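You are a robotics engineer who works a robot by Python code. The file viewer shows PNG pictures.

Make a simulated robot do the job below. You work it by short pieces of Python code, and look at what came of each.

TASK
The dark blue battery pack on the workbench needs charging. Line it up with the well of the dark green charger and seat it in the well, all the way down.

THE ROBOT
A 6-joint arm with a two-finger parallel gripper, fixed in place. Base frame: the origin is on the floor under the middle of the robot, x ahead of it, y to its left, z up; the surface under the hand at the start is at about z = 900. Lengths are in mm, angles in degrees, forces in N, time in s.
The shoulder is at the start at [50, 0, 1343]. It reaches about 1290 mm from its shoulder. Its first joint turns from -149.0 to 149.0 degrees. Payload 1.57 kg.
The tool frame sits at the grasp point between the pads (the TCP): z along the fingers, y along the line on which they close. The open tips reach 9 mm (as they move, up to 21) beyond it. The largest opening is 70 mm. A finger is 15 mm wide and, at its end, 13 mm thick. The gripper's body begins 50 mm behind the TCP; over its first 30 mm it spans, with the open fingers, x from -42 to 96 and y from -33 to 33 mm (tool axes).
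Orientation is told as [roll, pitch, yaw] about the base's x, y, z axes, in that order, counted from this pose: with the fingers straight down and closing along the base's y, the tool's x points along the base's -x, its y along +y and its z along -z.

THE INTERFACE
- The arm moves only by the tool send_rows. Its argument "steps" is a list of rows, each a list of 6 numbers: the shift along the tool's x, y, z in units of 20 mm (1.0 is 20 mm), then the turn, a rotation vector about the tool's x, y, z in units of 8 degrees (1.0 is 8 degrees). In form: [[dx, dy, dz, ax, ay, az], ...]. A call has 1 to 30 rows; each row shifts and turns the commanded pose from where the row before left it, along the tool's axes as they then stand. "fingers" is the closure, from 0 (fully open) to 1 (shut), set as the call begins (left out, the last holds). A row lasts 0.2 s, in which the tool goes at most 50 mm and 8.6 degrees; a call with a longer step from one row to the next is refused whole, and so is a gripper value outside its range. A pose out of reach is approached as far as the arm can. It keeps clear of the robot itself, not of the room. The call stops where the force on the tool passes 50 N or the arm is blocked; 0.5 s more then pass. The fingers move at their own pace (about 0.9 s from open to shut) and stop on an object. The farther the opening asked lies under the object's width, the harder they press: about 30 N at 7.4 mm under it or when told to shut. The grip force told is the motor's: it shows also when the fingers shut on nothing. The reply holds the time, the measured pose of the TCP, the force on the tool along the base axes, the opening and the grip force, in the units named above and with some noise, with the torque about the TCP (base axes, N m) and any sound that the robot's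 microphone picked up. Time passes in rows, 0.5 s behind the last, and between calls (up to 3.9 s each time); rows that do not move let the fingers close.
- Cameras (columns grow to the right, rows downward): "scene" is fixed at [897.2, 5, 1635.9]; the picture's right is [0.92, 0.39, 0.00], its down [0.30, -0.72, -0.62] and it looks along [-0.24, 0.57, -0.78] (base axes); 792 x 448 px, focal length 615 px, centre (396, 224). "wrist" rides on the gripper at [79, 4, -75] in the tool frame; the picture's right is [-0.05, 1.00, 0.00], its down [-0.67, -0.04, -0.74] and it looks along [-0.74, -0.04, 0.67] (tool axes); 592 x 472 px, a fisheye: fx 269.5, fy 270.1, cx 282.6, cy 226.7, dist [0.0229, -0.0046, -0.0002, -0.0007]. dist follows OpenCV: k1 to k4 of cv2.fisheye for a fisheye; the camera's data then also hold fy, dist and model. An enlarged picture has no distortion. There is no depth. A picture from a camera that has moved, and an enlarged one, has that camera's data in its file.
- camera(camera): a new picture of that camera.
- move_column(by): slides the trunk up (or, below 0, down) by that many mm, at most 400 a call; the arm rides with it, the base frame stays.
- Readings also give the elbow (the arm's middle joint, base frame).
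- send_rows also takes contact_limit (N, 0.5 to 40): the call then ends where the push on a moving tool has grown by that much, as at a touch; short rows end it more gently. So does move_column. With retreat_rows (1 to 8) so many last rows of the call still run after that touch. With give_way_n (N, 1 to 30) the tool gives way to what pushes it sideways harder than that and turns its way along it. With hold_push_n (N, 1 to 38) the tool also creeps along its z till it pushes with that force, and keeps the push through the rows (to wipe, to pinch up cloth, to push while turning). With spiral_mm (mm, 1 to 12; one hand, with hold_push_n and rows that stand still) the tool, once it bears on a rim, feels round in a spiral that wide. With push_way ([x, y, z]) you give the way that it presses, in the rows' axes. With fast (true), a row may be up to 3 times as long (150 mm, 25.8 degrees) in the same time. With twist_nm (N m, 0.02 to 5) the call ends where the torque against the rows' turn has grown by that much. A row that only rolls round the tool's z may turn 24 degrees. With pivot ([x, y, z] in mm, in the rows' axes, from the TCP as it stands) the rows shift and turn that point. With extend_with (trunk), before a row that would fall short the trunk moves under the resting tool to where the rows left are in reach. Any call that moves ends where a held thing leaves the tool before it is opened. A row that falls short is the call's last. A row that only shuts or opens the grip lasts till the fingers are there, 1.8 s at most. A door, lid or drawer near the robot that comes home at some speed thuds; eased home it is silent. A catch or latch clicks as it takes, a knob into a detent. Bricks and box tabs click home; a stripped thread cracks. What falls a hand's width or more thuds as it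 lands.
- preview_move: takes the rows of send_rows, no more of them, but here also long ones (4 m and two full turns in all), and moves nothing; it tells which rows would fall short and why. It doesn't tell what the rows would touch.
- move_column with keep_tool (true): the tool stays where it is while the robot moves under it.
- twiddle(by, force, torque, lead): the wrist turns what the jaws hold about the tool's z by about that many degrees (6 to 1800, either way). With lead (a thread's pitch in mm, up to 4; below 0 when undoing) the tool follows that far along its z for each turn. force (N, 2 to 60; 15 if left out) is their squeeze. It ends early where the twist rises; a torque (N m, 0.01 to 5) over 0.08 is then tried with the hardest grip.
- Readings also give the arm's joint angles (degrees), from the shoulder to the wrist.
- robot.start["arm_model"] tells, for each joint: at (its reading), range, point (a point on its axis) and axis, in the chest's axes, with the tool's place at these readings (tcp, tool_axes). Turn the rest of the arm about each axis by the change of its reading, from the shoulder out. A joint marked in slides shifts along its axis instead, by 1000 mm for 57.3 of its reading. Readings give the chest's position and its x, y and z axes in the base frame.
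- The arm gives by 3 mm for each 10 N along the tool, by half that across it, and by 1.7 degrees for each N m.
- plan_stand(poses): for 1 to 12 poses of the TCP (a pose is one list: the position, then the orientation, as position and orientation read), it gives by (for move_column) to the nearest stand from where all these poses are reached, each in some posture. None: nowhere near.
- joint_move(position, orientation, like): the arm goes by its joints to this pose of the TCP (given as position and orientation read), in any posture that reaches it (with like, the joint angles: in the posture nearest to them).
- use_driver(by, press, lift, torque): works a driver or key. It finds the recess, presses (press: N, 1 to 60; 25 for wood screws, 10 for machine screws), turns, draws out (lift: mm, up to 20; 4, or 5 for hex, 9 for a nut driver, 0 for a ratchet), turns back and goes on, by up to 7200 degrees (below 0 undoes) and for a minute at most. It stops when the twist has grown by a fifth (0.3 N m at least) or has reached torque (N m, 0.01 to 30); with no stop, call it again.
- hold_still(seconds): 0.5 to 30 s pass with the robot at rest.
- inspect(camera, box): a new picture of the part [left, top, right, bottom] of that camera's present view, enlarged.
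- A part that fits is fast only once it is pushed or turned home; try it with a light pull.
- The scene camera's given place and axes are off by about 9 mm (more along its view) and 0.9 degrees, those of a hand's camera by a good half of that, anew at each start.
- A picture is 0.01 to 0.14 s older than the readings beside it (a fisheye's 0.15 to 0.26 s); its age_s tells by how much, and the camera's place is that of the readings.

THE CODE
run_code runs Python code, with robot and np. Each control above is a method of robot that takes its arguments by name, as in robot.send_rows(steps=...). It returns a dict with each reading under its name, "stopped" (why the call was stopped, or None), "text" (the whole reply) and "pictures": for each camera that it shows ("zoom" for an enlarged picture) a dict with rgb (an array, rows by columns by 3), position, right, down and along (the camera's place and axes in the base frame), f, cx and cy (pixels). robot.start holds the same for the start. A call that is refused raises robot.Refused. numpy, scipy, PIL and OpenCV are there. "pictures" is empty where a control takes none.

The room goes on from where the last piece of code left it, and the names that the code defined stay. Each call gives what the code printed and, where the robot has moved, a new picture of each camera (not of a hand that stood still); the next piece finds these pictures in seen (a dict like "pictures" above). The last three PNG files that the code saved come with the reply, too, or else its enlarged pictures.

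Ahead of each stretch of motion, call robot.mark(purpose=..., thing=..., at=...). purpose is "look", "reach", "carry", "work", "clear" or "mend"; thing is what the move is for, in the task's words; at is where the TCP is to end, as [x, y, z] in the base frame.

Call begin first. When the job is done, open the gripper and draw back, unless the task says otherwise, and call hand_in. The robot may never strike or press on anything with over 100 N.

Request:
begin()

```text
The code runs in /workdir/runs/start0.
t: 0.0
position: [424.6, 539.8, 1156.6]
orientation: [0.0, 0.0, 0.0]
wrist_force: [0.3, 0.1, 0.2]
moment: [-0.05, -0.03, 0.0]
opening: 69.8
gripper_force: 0.2
joint angles: [-55.2, 0.0, 5.4, 4.8, 0.0, -90.0, 55.2]
elbow: [368.1, 457.9, 1341.0]
trunk travel left (down, up): [-838.0, 132.0]
chest position: [0.3, 0.5, 1342.6]
chest axes: [[1.0, 0.0, 0.0], [0.0, 1.0, -0.0001], [0.0, 0.0001, 1.0]]
at 0 s; pictures: scene, wrist
```

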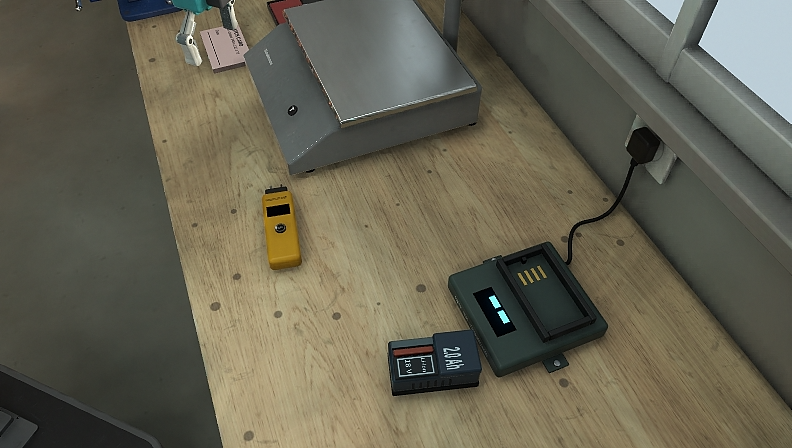

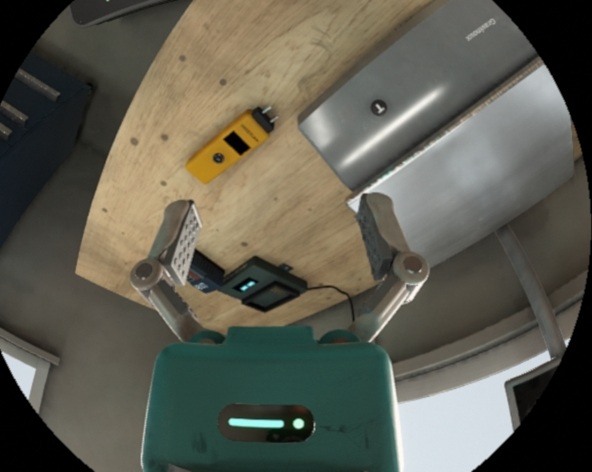

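```python
from PIL import Image
import cv2
print(robot.start.keys())
print(robot.start['text'])
print(robot.start['arm_model'])
r=robot.inspect(camera='scene',box=[370,220,630,420]); z1=r['pictures']['zoom']
print(r['text'])
print({k:v for k,v in z1.items() if k!='rgb'}, z1['rgb'].shape)
r=robot.inspect(camera='scene',box=[375,315,495,410]); z2=r['pictures']['zoom']
r=robot.inspect(camera='scene',box=[480,230,615,355]); z3=r['pictures']['zoom']
for n,z in (('z1',z1),('z2',z2),('z3',z3)):
    Image.fromarray(z['rgb']).save(n+'.png'); print(z['rgb'].shape)
```

```text
dict_keys(['stopped', 'text', 't', 'position', 'orientation', 'wrist_force', 'moment', 'opening', 'gripper_force', 'joint angles', 'elbow', 'trunk travel left (down, up)', 'chest position', 'chest axes', 'pictures', 'arm_model'])
t: 0.0
position: [424.6, 539.8, 1156.6]
orientation: [0.0, 0.0, 0.0]
wrist_force: [0.3, 0.1, 0.2]
moment: [-0.05, -0.03, 0.0]
opening: 69.8
gripper_force: 0.2
joint angles: [-55.2, 0.0, 5.4, 4.8, 0.0, -90.0, 55.2]
elbow: [368.1, 457.9, 1341.0]
trunk travel left (down, up): [-838.0, 132.0]
chest position: [0.3, 0.5, 1342.6]
chest axes: [[1.0, 0.0, 0.0], [0.0, 1.0, -0.0001], [0.0, 0.0001, 1.0]]
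{'at': [-55.21, 0.0, 5.38, 4.77, -0.01, -89.99, 55.2], 'range': [[-147.0, 147.0], [0.0, 0.0], [0.0, 18.0], [0.0, 18.0], [-164.0, 164.0], [-115.0, 115.0], [-172.0, 172.0]], 'point': [[50.0, -0.1, -109.8], [50.0, -0.1, 0.2], [309.0, 372.7, 0.2], [367.9, 457.5, 0.2], [367.9, 457.5, 0.2], [424.9, 539.6, 0.2], [425.0, 539.6, -64.8]], 'axis': [[0.0, 0.0001, -1.0], [0.0, 0.0, 0.0], [0.5706, 0.8212, 0.0001], [0.5706, 0.8212, 0.0001], [0.5706, 0.8212, 0.0001], [0.8212, -0.5706, 0.0001], [0.0002, 0.0001, -1.0]], 'slides': [False, False, True, True, False, False, False], 'tcp': [425.0, 539.6, -185.9], 'tool_axes': [[-1.0, -0.0001, -0.0002], [-0.0001, 1.0, 0.0001], [0.0002, 0.0001, -1.0]]}
2.24 times; it has an f, cx and cy of its own
{'position': array([ 897.2,    5. , 1635.9]), 'right': array([0.9221, 0.3869, 0.    ]), 'down': array([ 0.3027, -0.7214, -0.6229]), 'along': array([-0.241 ,  0.5744, -0.7823]), 'f': 1378.6, 'cx': 163.0, 'cy': 9.0, 'age_s': 0.027} (448, 792, 3)
(448, 792, 3)
(448, 792, 3)
(448, 792, 3)
at 0 s; pictures: z1.png, z2.png, z3.png
```

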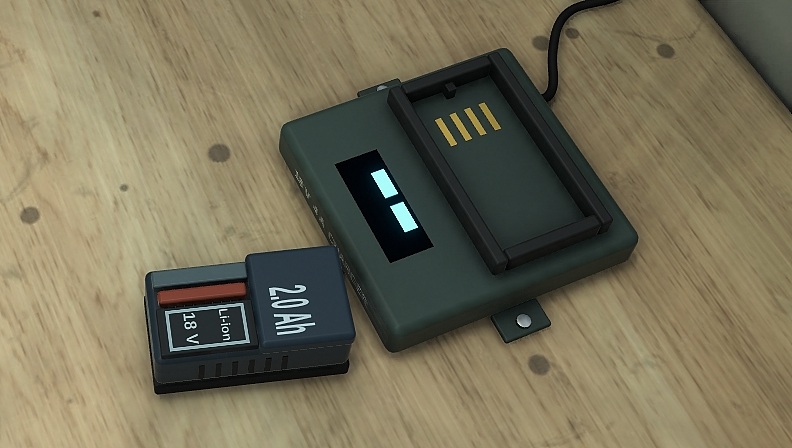

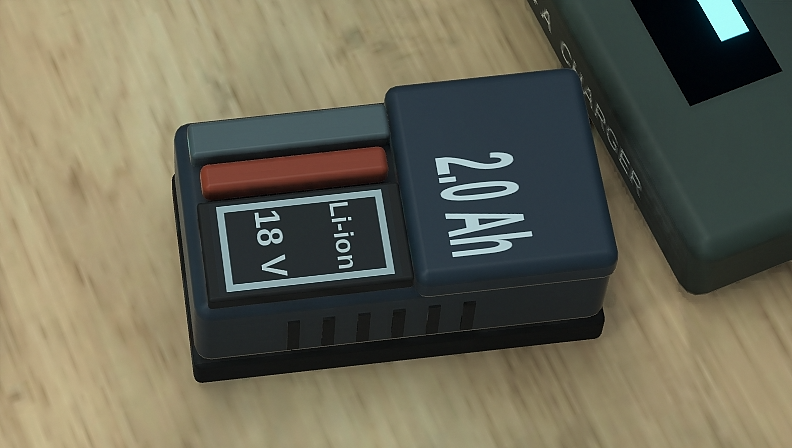

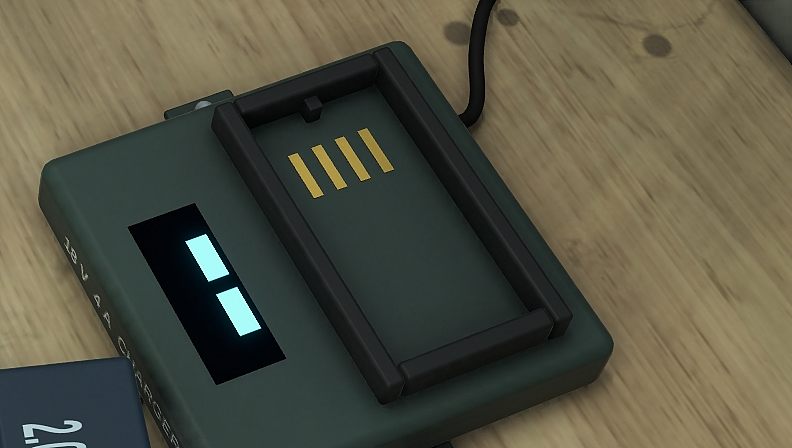

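```python
def ray(p,u,v):
    if 'dist' in p and p.get('dist') is not None and np.any(p['dist']):
        K=np.array([[p['f'],0,p['cx']],[0,p.get('fy',p['f']),p['cy']],[0,0,1.]])
        x,y=cv2.fisheye.undistortPoints(np.array([[[u,v]]],float),K,np.array(p['dist'],float))[0,0]
    else:
        x=(u-p['cx'])/p['f']; y=(v-p['cy'])/p['f']
    d=x*np.array(p['right'])+y*np.array(p['down'])+np.array(p['along'])
    return np.array(p['position'],float),d/np.linalg.norm(d)
def onz(p,u,v,z):
    o,d=ray(p,u,v); return o+d*(z-o[2])/d[2]
def bright(im,g=0.5): return (255*(im/255.)**g).astype(np.uint8)
np.set_printoptions(precision=1,suppress=True)
print('pack base',[onz(z2,*q,900) for q in [(195,383),(603,337)]])
for z in (930,940,950):
    print(z,'top',[onz(z2,*q,z) for q in [(386,87),(578,68),(618,265),(420,287)]])
    print(z,'well',[onz(z3,*q,z) for q in [(212,106),(388,46),(571,318),(385,392)]])
print('charger base',onz(z1,393,352,900),onz(z1,632,258,900))
r=robot.inspect(camera='scene',box=[380,325,450,400]); z4=r['pictures']['zoom']
r=robot.inspect(camera='wrist',box=[170,230,320,330]); w1=r['pictures']['zoom']
Image.fromarray(bright(z2['rgb'])).save('a.png');Image.fromarray(bright(z3['rgb'])).save('b.png');Image.fromarray(bright(w1['rgb'],.6)).save('c.png')
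print({k:v for k,v in robot.start['pictures']['wrist'].items() if k!='rgb'})
```

```text
pack base [array([772.8, 289.8, 900. ]), array([868.5, 344. , 900. ])]
930 top [array([792.9, 375.9, 930. ]), array([839.3, 401.7, 930. ]), array([867.1, 350.6, 930. ]), array([821.6, 324.9, 930. ])]
930 well [array([833.9, 518.8, 930. ]), array([890.1, 574.2, 930. ]), array([982.2, 478.7, 930. ]), array([927.2, 423.1, 930. ])]
940 top [array([794.4, 370.7, 940. ]), array([840.1, 396.1, 940. ]), array([867.6, 345.7, 940. ]), array([822.7, 320.3, 940. ])]
940 well [array([834.8, 511.6, 940. ]), array([890.2, 566.1, 940. ]), array([981., 472., 940.]), array([926.7, 417.1, 940. ])]
950 top [array([795.9, 365.4, 950. ]), array([841. , 390.5, 950. ]), array([868. , 340.8, 950. ]), array([823.7, 315.8, 950. ])]
950 well [array([835.7, 504.3, 950. ]), array([890.3, 558.1, 950. ]), array([979.8, 465.3, 950. ]), array([926.3, 411.2, 950. ])]
charger base [887.9 365.7 900. ] [1002.   478.5  900. ]
{'position': array([ 345.4,  544.6, 1232.1]), 'right': array([0.1, 1. , 0. ]), 'down': array([ 0.7, -0. ,  0.7]), 'along': array([ 0.7, -0. , -0.7]), 'f': 269.5, 'cx': 282.6, 'cy': 226.7, 'fy': 270.1, 'dist': array([ 0., -0., -0., -0.]), 'model': 'fisheye', 'age_s': 0.23}
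at 0 s; pictures: a.png, b.png, c.png
```

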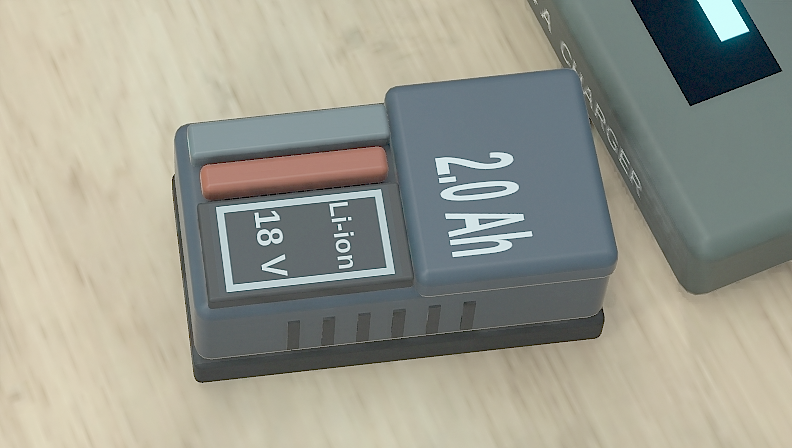

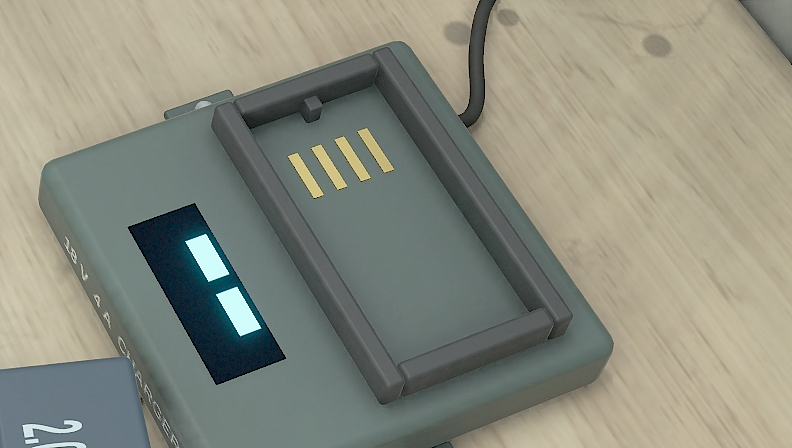

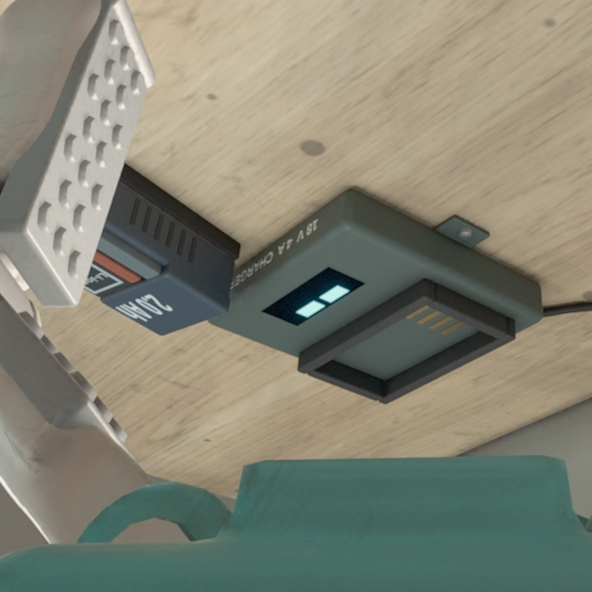

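```python
def tri(obs):
    A=np.zeros((3,3));b=np.zeros(3);rs=[]
    for p,u,v in obs:
        o,d=ray(p,u,v);M=np.eye(3)-np.outer(d,d);A+=M;b+=M@o;rs.append((o,M))
    x=np.linalg.solve(A,b)
    return x,[round(float(np.linalg.norm(M@(x-o))),1) for o,M in rs]
print(tri([(z3,212,106),(w1,426,279)]))
print(tri([(z3,388,46),(w1,515,335)]))
print(tri([(z3,571,318),(w1,385,403)]))
print(tri([(z3,385,392),(w1,298,371)]))
print(tri([(z2,578,68),(w1,230,312)]))
print(tri([(z2,618,265),(w1,162,336)]))
print('display',tri([(z3,127,227),(w1,329,267)]),tri([(z3,195,203),(w1,365,283)]),tri([(z3,286,359),(w1,298,326)]),tri([(z3,217,385),(w1,261,311)]))
print('knot',tri([(z1,219,153),(w1,312,148)]))
ims=[robot.inspect(camera='scene',box=[370,325,502,400])['pictures']['zoom'] for i in range(4)]
z5=dict(ims[0]); z5['rgb']=np.mean([i['rgb'] for i in ims],0)
im=bright(z5['rgb'],.45)
Image.fromarray(cv2.resize(im[60:448,70:270],None,fx=2.5,fy=2.5,interpolation=cv2.INTER_CUBIC)).save('a.png')
```

```text
(array([834.7, 506.2, 945. ]), [1.5, 1.5])
(array([890.2, 556. , 952.2]), [0.3, 0.3])
(array([980.1, 465.4, 952.6]), [1.7, 1.7])
(array([927.5, 413.2, 952.1]), [3.0, 3.0])
(array([842.4, 389.2, 956.1]), [2.1, 2.1])
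(array([869.6, 340.9, 955.5]), [2.9, 2.9])
display (array([822.6, 448.7, 940.2]), [1.9, 1.9]) (array([842.3, 467.7, 940.2]), [1.1, 1.1]) (array([892. , 418.7, 939.7]), [2.1, 2.1]) (array([872.4, 399.3, 939.5]), [2.0, 2.0])
knot (array([750.7, 447.6, 910.2]), [1.8, 1.8])
at 0 s; pictures: a.png
```

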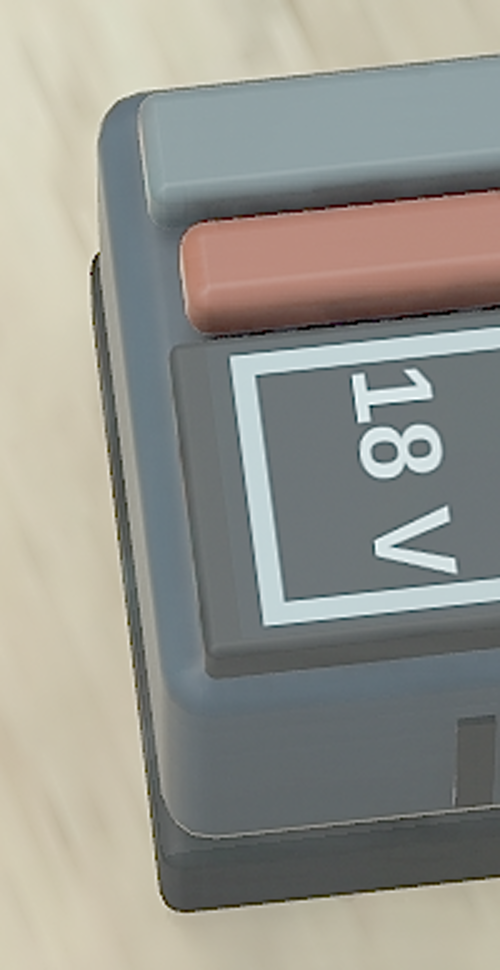

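```python
from scipy.spatial.transform import Rotation as Rot
R0=np.diag([-1.,1,-1])
def Rof(o): return Rot.from_euler('xyz',o,degrees=True).as_matrix()@R0
last=robot.start
def rows_for(poses,p,R):
    rows=[]
    for q,Q in poses:
        rows.append(list(R.T@(q-p)/20)+list(np.degrees(Rot.from_matrix(R.T@Q).as_rotvec())/8)); p,R=q,Q
    return [[float(x) for x in r] for r in rows]
def line(pos,ori,step=35,astep=6,n=None,smooth=True,frm=None):
    p=np.array(last['position'],float);R=Rof(last['orientation'])
    if frm is not None: p=np.array(frm[0],float);R=Rof(frm[1])
    q=np.array(pos,float);Q=Rof(ori);rv=Rot.from_matrix(R.T@Q).as_rotvec()
    k=1.5 if smooth else 1
    if n is None:n=max(1,int(np.ceil(k*max(np.linalg.norm(q-p)/step,np.degrees(np.linalg.norm(rv))/astep))))
    s=np.arange(1,n+1)/n
    if smooth:s=3*s**2-2*s**3
    return rows_for([(p+(q-p)*t,R@Rot.from_rotvec(rv*t).as_matrix()) for t in s],p,R)
def send(rows,**k):
    global last
    last=robot.send_rows(steps=rows,**k);print(last['text']);return last
print(robot.plan_stand(poses=[[806,341,930,0,0,29.5],[908,485,960,0,0,134],[908,485,1040,0,0,134]])['text'])
tgt=[780,330,1040]
rows=line(tgt,[0,0,29.5],step=45)
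pv=robot.preview_move(steps=rows);print(pv['text'])
```

```text
by: None
would fall short: row 2, 3, 4, 5, 6, 7, 8, 9, 10, 11, 12, 13, 14 (row 2: the arm can't take that pose from this posture; short by 16.0 mm and 1.0 degrees; no clear posture reaches the last pose from here; with extend_with the robot looks for a place from which the rows are in reach)
at 0 s; pictures: scene, wrist
```

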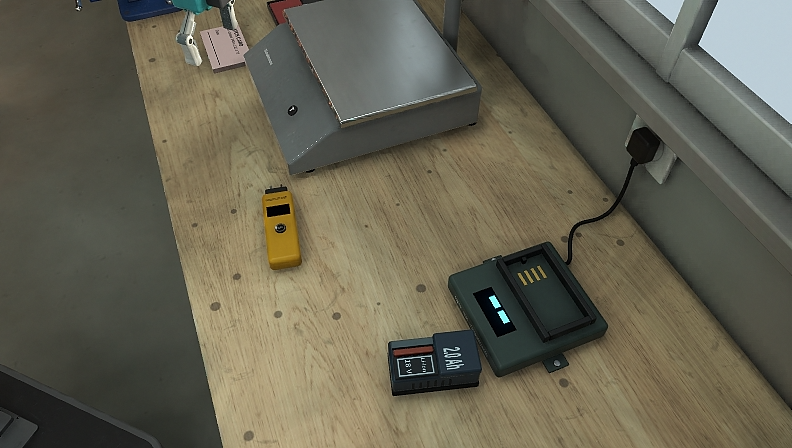

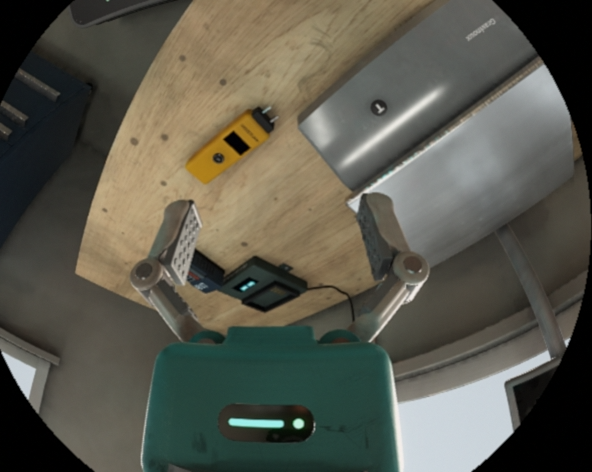

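```python
print(robot.preview_move(steps=line([780,330,1156.6],[0,0,29.5],step=45))['text'])
for dz in (2,5,10,20,40,60,100,-10,-40):
    print(dz,robot.preview_move(steps=[[0,0,dz/20,0,0,0]])['text'])
for ps in ([[806,341,930,0,0,29.5]],[[908,485,960,0,0,134]],[[908,485,1040,0,0,134]],[[780,330,1040,0,0,29.5]],[[908,485,960,0,0,134],[908,485,980,0,0,134]],[[908,485,960,0,0,134],[908,485,965,0,0,134]]):
    print(ps,robot.plan_stand(poses=ps)['text'])
print(np.round(rows,2))
```

```text
every row is in reach
2 every row is in reach
5 would fall short: row 1 (row 1: the arm can't take that pose from this posture; short by 5.0 mm and 0.0 degrees; no clear posture reaches the last pose from here; with extend_with the robot looks for a place from which the rows are in reach)
10 would fall short: row 1 (row 1: the arm can't take that pose from this posture; short by 10.0 mm and 0.0 degrees; no clear posture reaches the last pose from here; with extend_with the robot looks for a place from which the rows are in reach)
20 would fall short: row 1 (row 1: the arm can't take that pose from this posture; short by 20.0 mm and 0.0 degrees; no clear posture reaches the last pose from here; with extend_with the robot looks for a place from which the rows are in reach)
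40 would fall short: row 1 (row 1: the arm can't take that pose from this posture; short by 39.0 mm and 0.0 degrees; no clear posture reaches the last pose from here; with extend_with the robot looks for a place from which the rows are in reach)
60 would fall short: row 1 (row 1: the arm can't take that pose from this posture; short by 60.0 mm and 0.0 degrees; no clear posture reaches the last pose from here; with extend_with the robot looks for a place from which the rows are in reach)
100 would fall short: row 1 (row 1: the arm can't take that pose from this posture; short by 99.0 mm and 0.0 degrees; the last pose is in reach with the trunk moved by -100.0 mm; with extend_with the robot looks for a place from which the rows are in reach)
-10 would fall short: row 1 (row 1: the arm can't take that pose from this posture; short by 10.0 mm and 0.0 degrees; no clear posture reaches the last pose from here; with extend_with the robot looks for a place from which the rows are in reach)
-40 would fall short: row 1 (row 1: the arm can't take that pose from this posture; short by 41.0 mm and 0.0 degrees; no clear posture reaches the last pose from here; with extend_with the robot looks for a place from which the rows are in reach)
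[[806, 341, 930, 0, 0, 29.5]] by: None
[[908, 485, 960, 0, 0, 134]] by: None
[[908, 485, 1040, 0, 0, 134]] by: None
[[780, 330, 1040, 0, 0, 29.5]] by: None
[[908, 485, 960, 0, 0, 134], [908, 485, 980, 0, 0, 134]] by: None
[[908, 485, 960, 0, 0, 134], [908, 485, 965, 0, 0, 134]] by: None
[[-0.2 -0.1  0.1  0.   0.  -0.1]
 [-0.6 -0.4  0.2  0.   0.  -0.1]
 [-1.  -0.6  0.3  0.   0.  -0.2]
 [-1.2 -0.8  0.4  0.   0.  -0.3]
 [-1.4 -1.   0.5  0.   0.  -0.3]
 [-1.5 -1.2  0.5  0.   0.  -0.3]
 [-1.5 -1.3  0.6  0.   0.  -0.4]
 [-1.5 -1.4  0.6  0.   0.  -0.4]
 [-1.4 -1.5  0.6  0.   0.  -0.4]
 [-1.2 -1.5  0.5  0.   0.  -0.3]
 [-1.1 -1.4  0.5  0.   0.  -0.3]
 [-0.8 -1.2  0.4  0.   0.  -0.3]
 [-0.6 -1.   0.3  0.   0.  -0.2]
 [-0.4 -0.6  0.2  0.   0.  -0.1]
 [-0.1 -0.2  0.1  0.   0.  -0.1]]
at 0 s; pictures: scene, wrist
```

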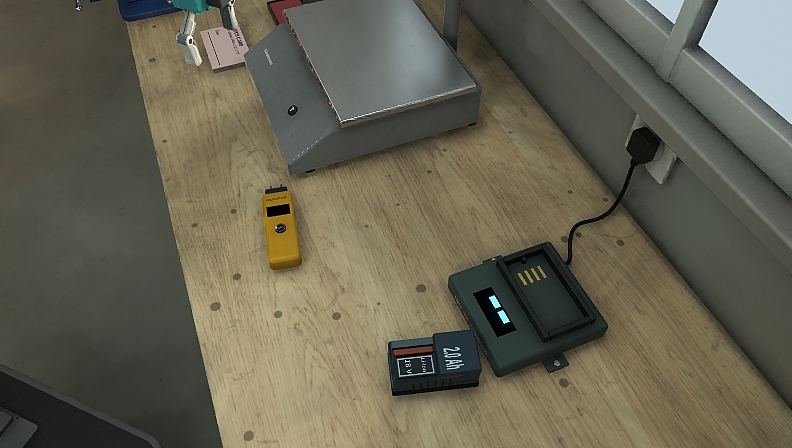

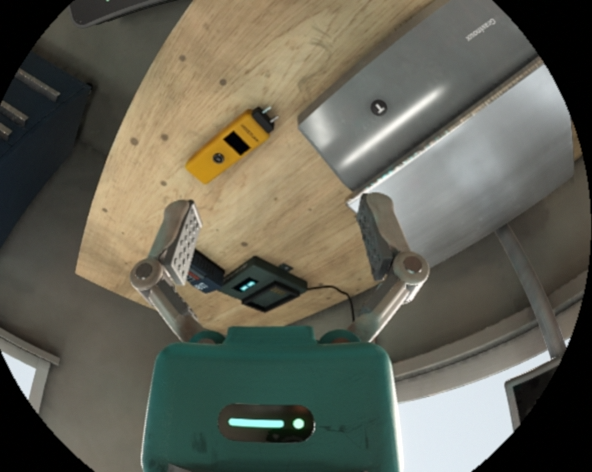

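```python
robot.mark(purpose='reach',thing='dark blue battery pack',at=[806,340,1030])
rows=line([806,340,last['position'][2]],[0,0,29.5],step=45)
r=send(rows); P1=r['pictures']
wA=robot.inspect(camera='wrist',box=[200,20,380,200])['pictures']['zoom']
wA2=robot.inspect(camera='wrist',box=[270,120,450,300])['pictures']['zoom']
Image.fromarray(bright(wA['rgb'],.6)).save('a.png');Image.fromarray(bright(wA2['rgb'],.6)).save('b.png')
```

```text
t: 3.5
position: [807.2, 338.9, 1156.1]
orientation: [0.2, 0.0, 29.4]
wrist_force: [0.2, -0.5, -0.1]
moment: [-0.01, -0.01, 0.03]
opening: 69.8
gripper_force: 0.1
joint angles: [-24.1, 0.0, 10.3, 9.8, 0.1, -90.0, -5.4]
elbow: [715.6, 298.7, 1342.6]
joints allow a turn about the tool's z of: [170.0, -160.0]
trunk travel left (down, up): [-838.0, 132.0]
chest position: [0.6, 0.5, 1342.6]
chest axes: [[1.0, 0.0, -0.0003], [0.0, 1.0, -0.0001], [0.0003, 0.0001, 1.0]]
at 4 s; pictures: scene, wrist, a.png, b.png
```

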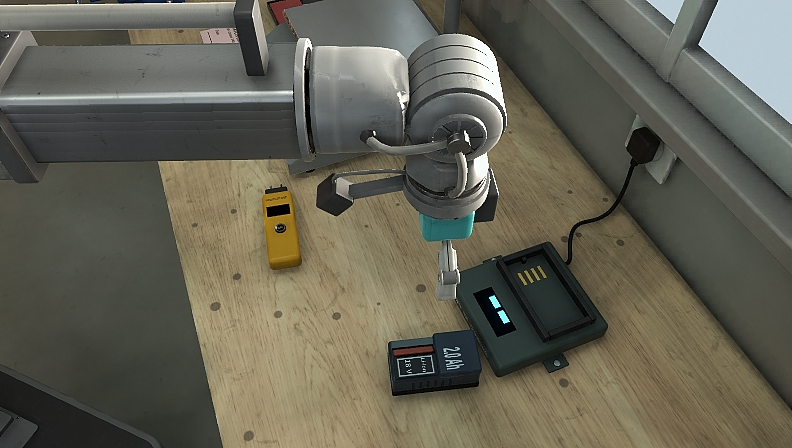

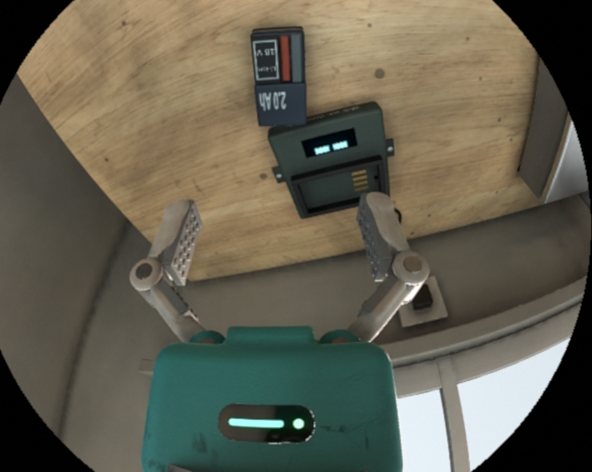

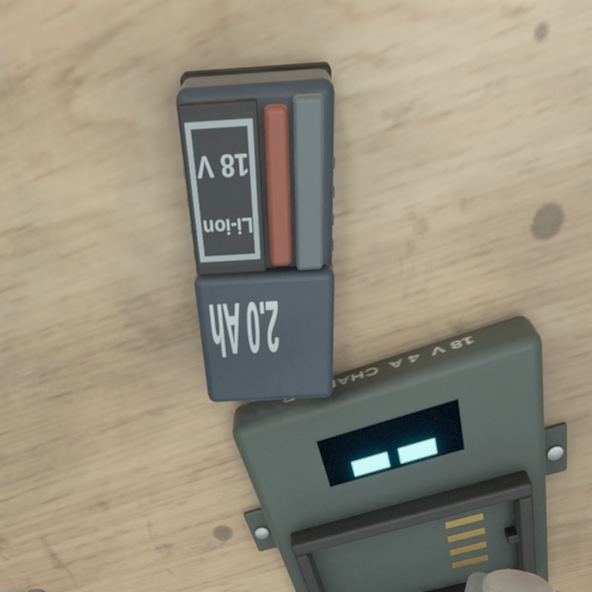

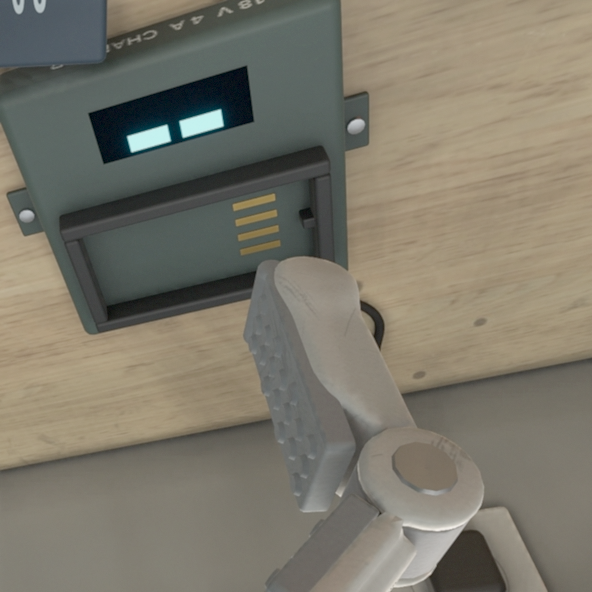

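```python
A_pose=dict(last)
wA3=robot.inspect(camera='wrist',box=[280,115,400,235])['pictures']['zoom']
wA4=robot.inspect(camera='wrist',box=[220,18,340,138])['pictures']['zoom']
sA=robot.inspect(camera='scene',box=[385,232,517,307])['pictures']['zoom']
last=robot.move_column(by=-150);print(last['text'])
B_pose=dict(last)
wB0=robot.camera(camera='wrist')['pictures']['wrist']
wB=robot.inspect(camera='wrist',box=[175,30,385,240])['pictures']['zoom']
wB2=robot.inspect(camera='wrist',box=[250,170,430,350])['pictures']['zoom']
sB=robot.inspect(camera='scene',box=[340,290,540,403])['pictures']['zoom']
Image.fromarray(bright(wB['rgb'],.6)).save('a.png');Image.fromarray(bright(wB2['rgb'],.6)).save('b.png');Image.fromarray(bright(sB['rgb'],.7)).save('c.png')
```

```text
t: 5.7
position: [807.8, 339.0, 1007.4]
orientation: [0.0, 0.0, 29.5]
wrist_force: [0.5, -0.9, 0.0]
moment: [-0.04, -0.01, 0.01]
opening: 69.8
gripper_force: 0.1
joint angles: [-24.1, 0.0, 10.3, 9.7, 0.1, -90.0, -5.3]
elbow: [716.8, 298.0, 1193.8]
trunk travel left (down, up): [-688.0, 282.0]
chest position: [0.3, 0.2, 1193.6]
chest axes: [[1.0, 0.0, -0.0001], [0.0, 1.0, 0.0], [0.0001, 0.0, 1.0]]
at 6 s; pictures: scene, wrist, a.png, b.png, c.png
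```

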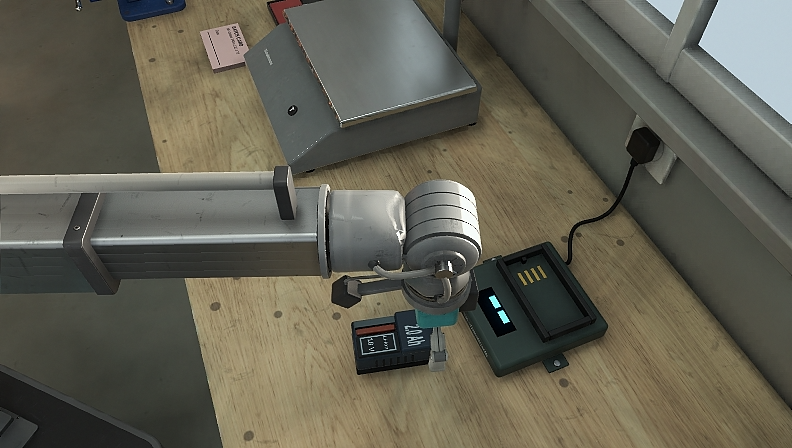

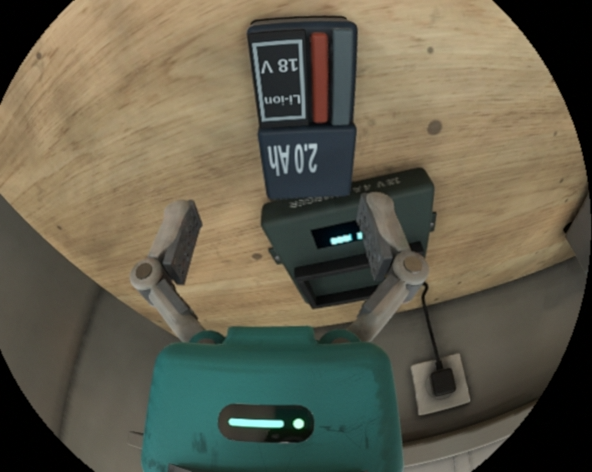

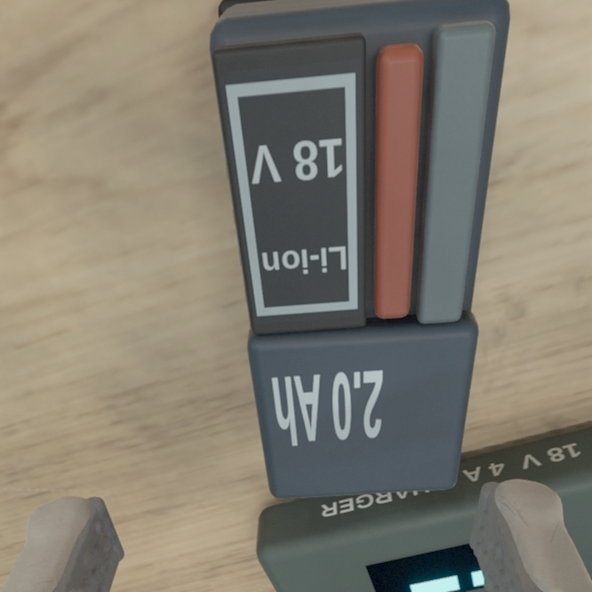

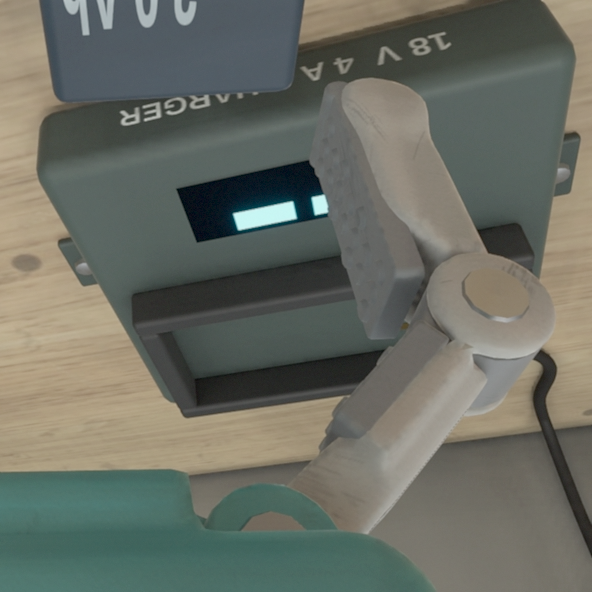

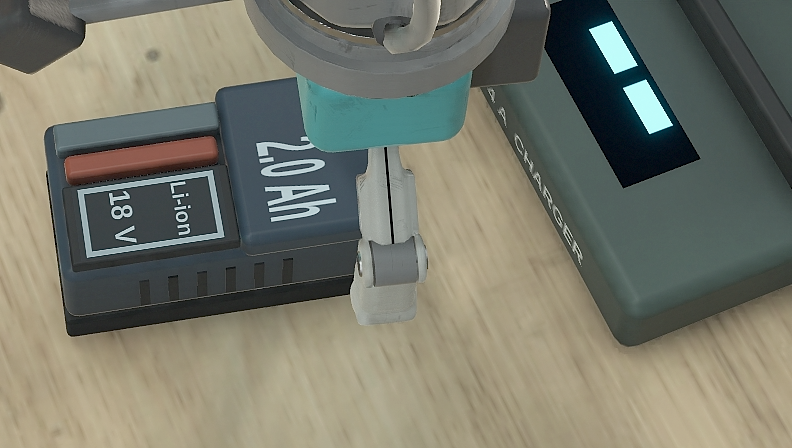

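```python
wB=robot.inspect(camera='wrist',box=[195,0,415,220])['pictures']['zoom']
sB=robot.inspect(camera='scene',box=[335,300,475,380])['pictures']['zoom']
Image.fromarray(bright(cv2.resize(wB['rgb'],None,fx=2,fy=2,interpolation=cv2.INTER_CUBIC),.6)).save('a.png')
Image.fromarray(bright(cv2.resize(wA4['rgb'],None,fx=2,fy=2,interpolation=cv2.INTER_CUBIC),.6)).save('b.png');Image.fromarray(bright(sB['rgb'],.7)).save('c.png')
```

```text
at 6 s; pictures: a.png, b.png, c.png
```

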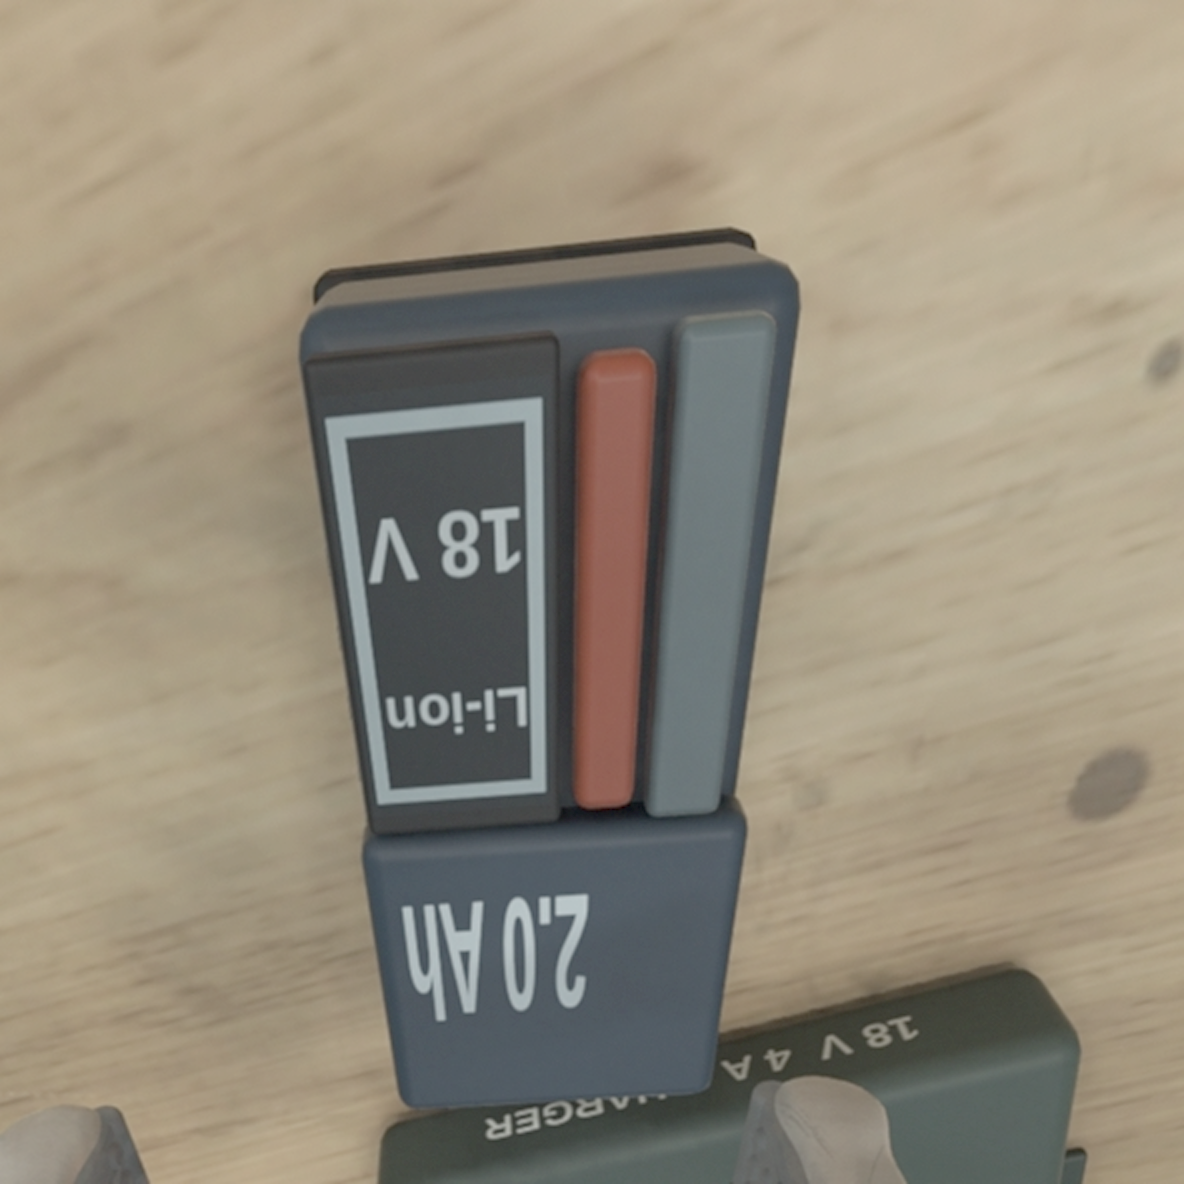

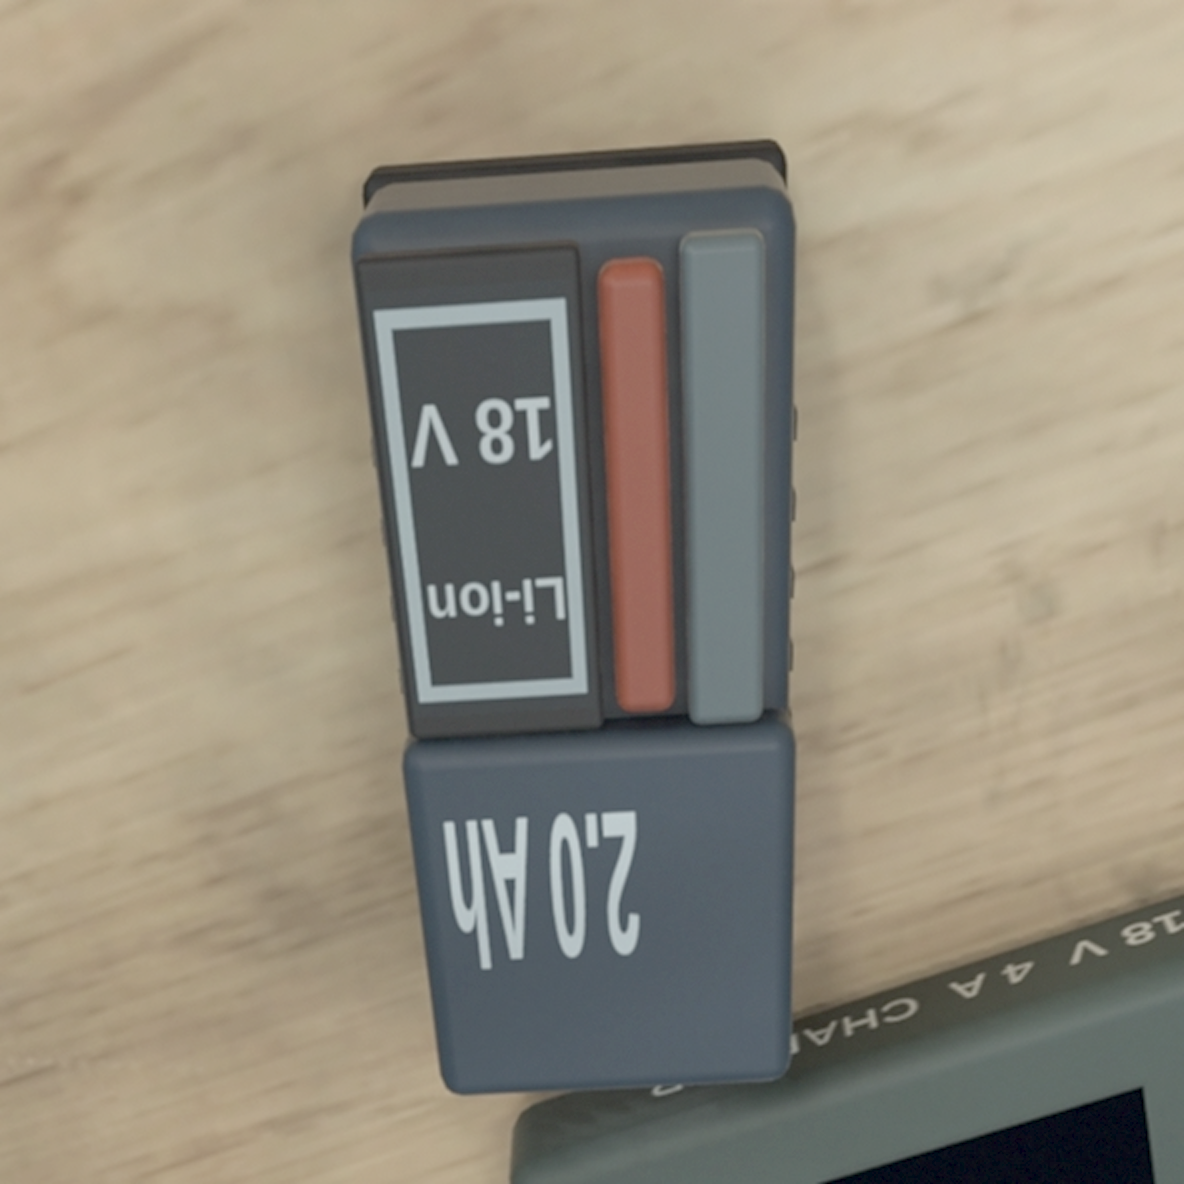

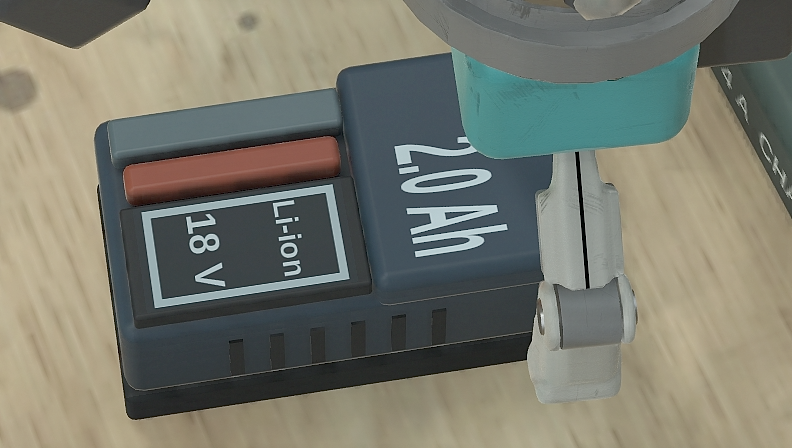

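```python
def up(p,n,f=2,g=.6): Image.fromarray(bright(cv2.resize(p['rgb'].astype(np.uint8),None,fx=f,fy=f,interpolation=cv2.INTER_CUBIC),g)).save(n)
up(wA3,'a.png')
wF=robot.inspect(camera='wrist',box=[120,100,440,420])['pictures']['zoom'];up(wF,'b.png')
up(z3,'c.png')
for p in (wB,wB0,wA3): print({k:np.array2string(np.array(v),precision=4) for k,v in p.items() if k!='rgb'})
```

```text
{'position': '[ 735.4  304.8 1082.5]', 'right': '[-0.4443  0.8959  0.0016]', 'down': '[0.5975 0.295  0.7457]', 'along': '[ 0.6676  0.3322 -0.6663]', 'f': '493.4', 'cx': '228.3', 'cy': '604.', 'age_s': '0.207'}
{'position': '[ 735.4  304.8 1082.5]', 'right': '[-0.4443  0.8959  0.0016]', 'down': '[0.5975 0.295  0.7457]', 'along': '[ 0.6676  0.3322 -0.6663]', 'f': '269.5', 'cx': '282.6', 'cy': '226.7', 'fy': '270.1', 'dist': '[ 0.0229 -0.0046 -0.0002 -0.0007]', 'model': "'fisheye'", 'age_s': '0.207'}
{'position': '[ 736.9  304.6 1231.2]', 'right': '[-0.4448  0.8956  0.0022]', 'down': '[0.598  0.2953 0.7451]', 'along': '[ 0.6667  0.3327 -0.667 ]', 'f': '1179.4', 'cx': '11.5', 'cy': '552.1', 'age_s': '0.205'}
at 6 s; pictures: a.png, b.png, c.png
```

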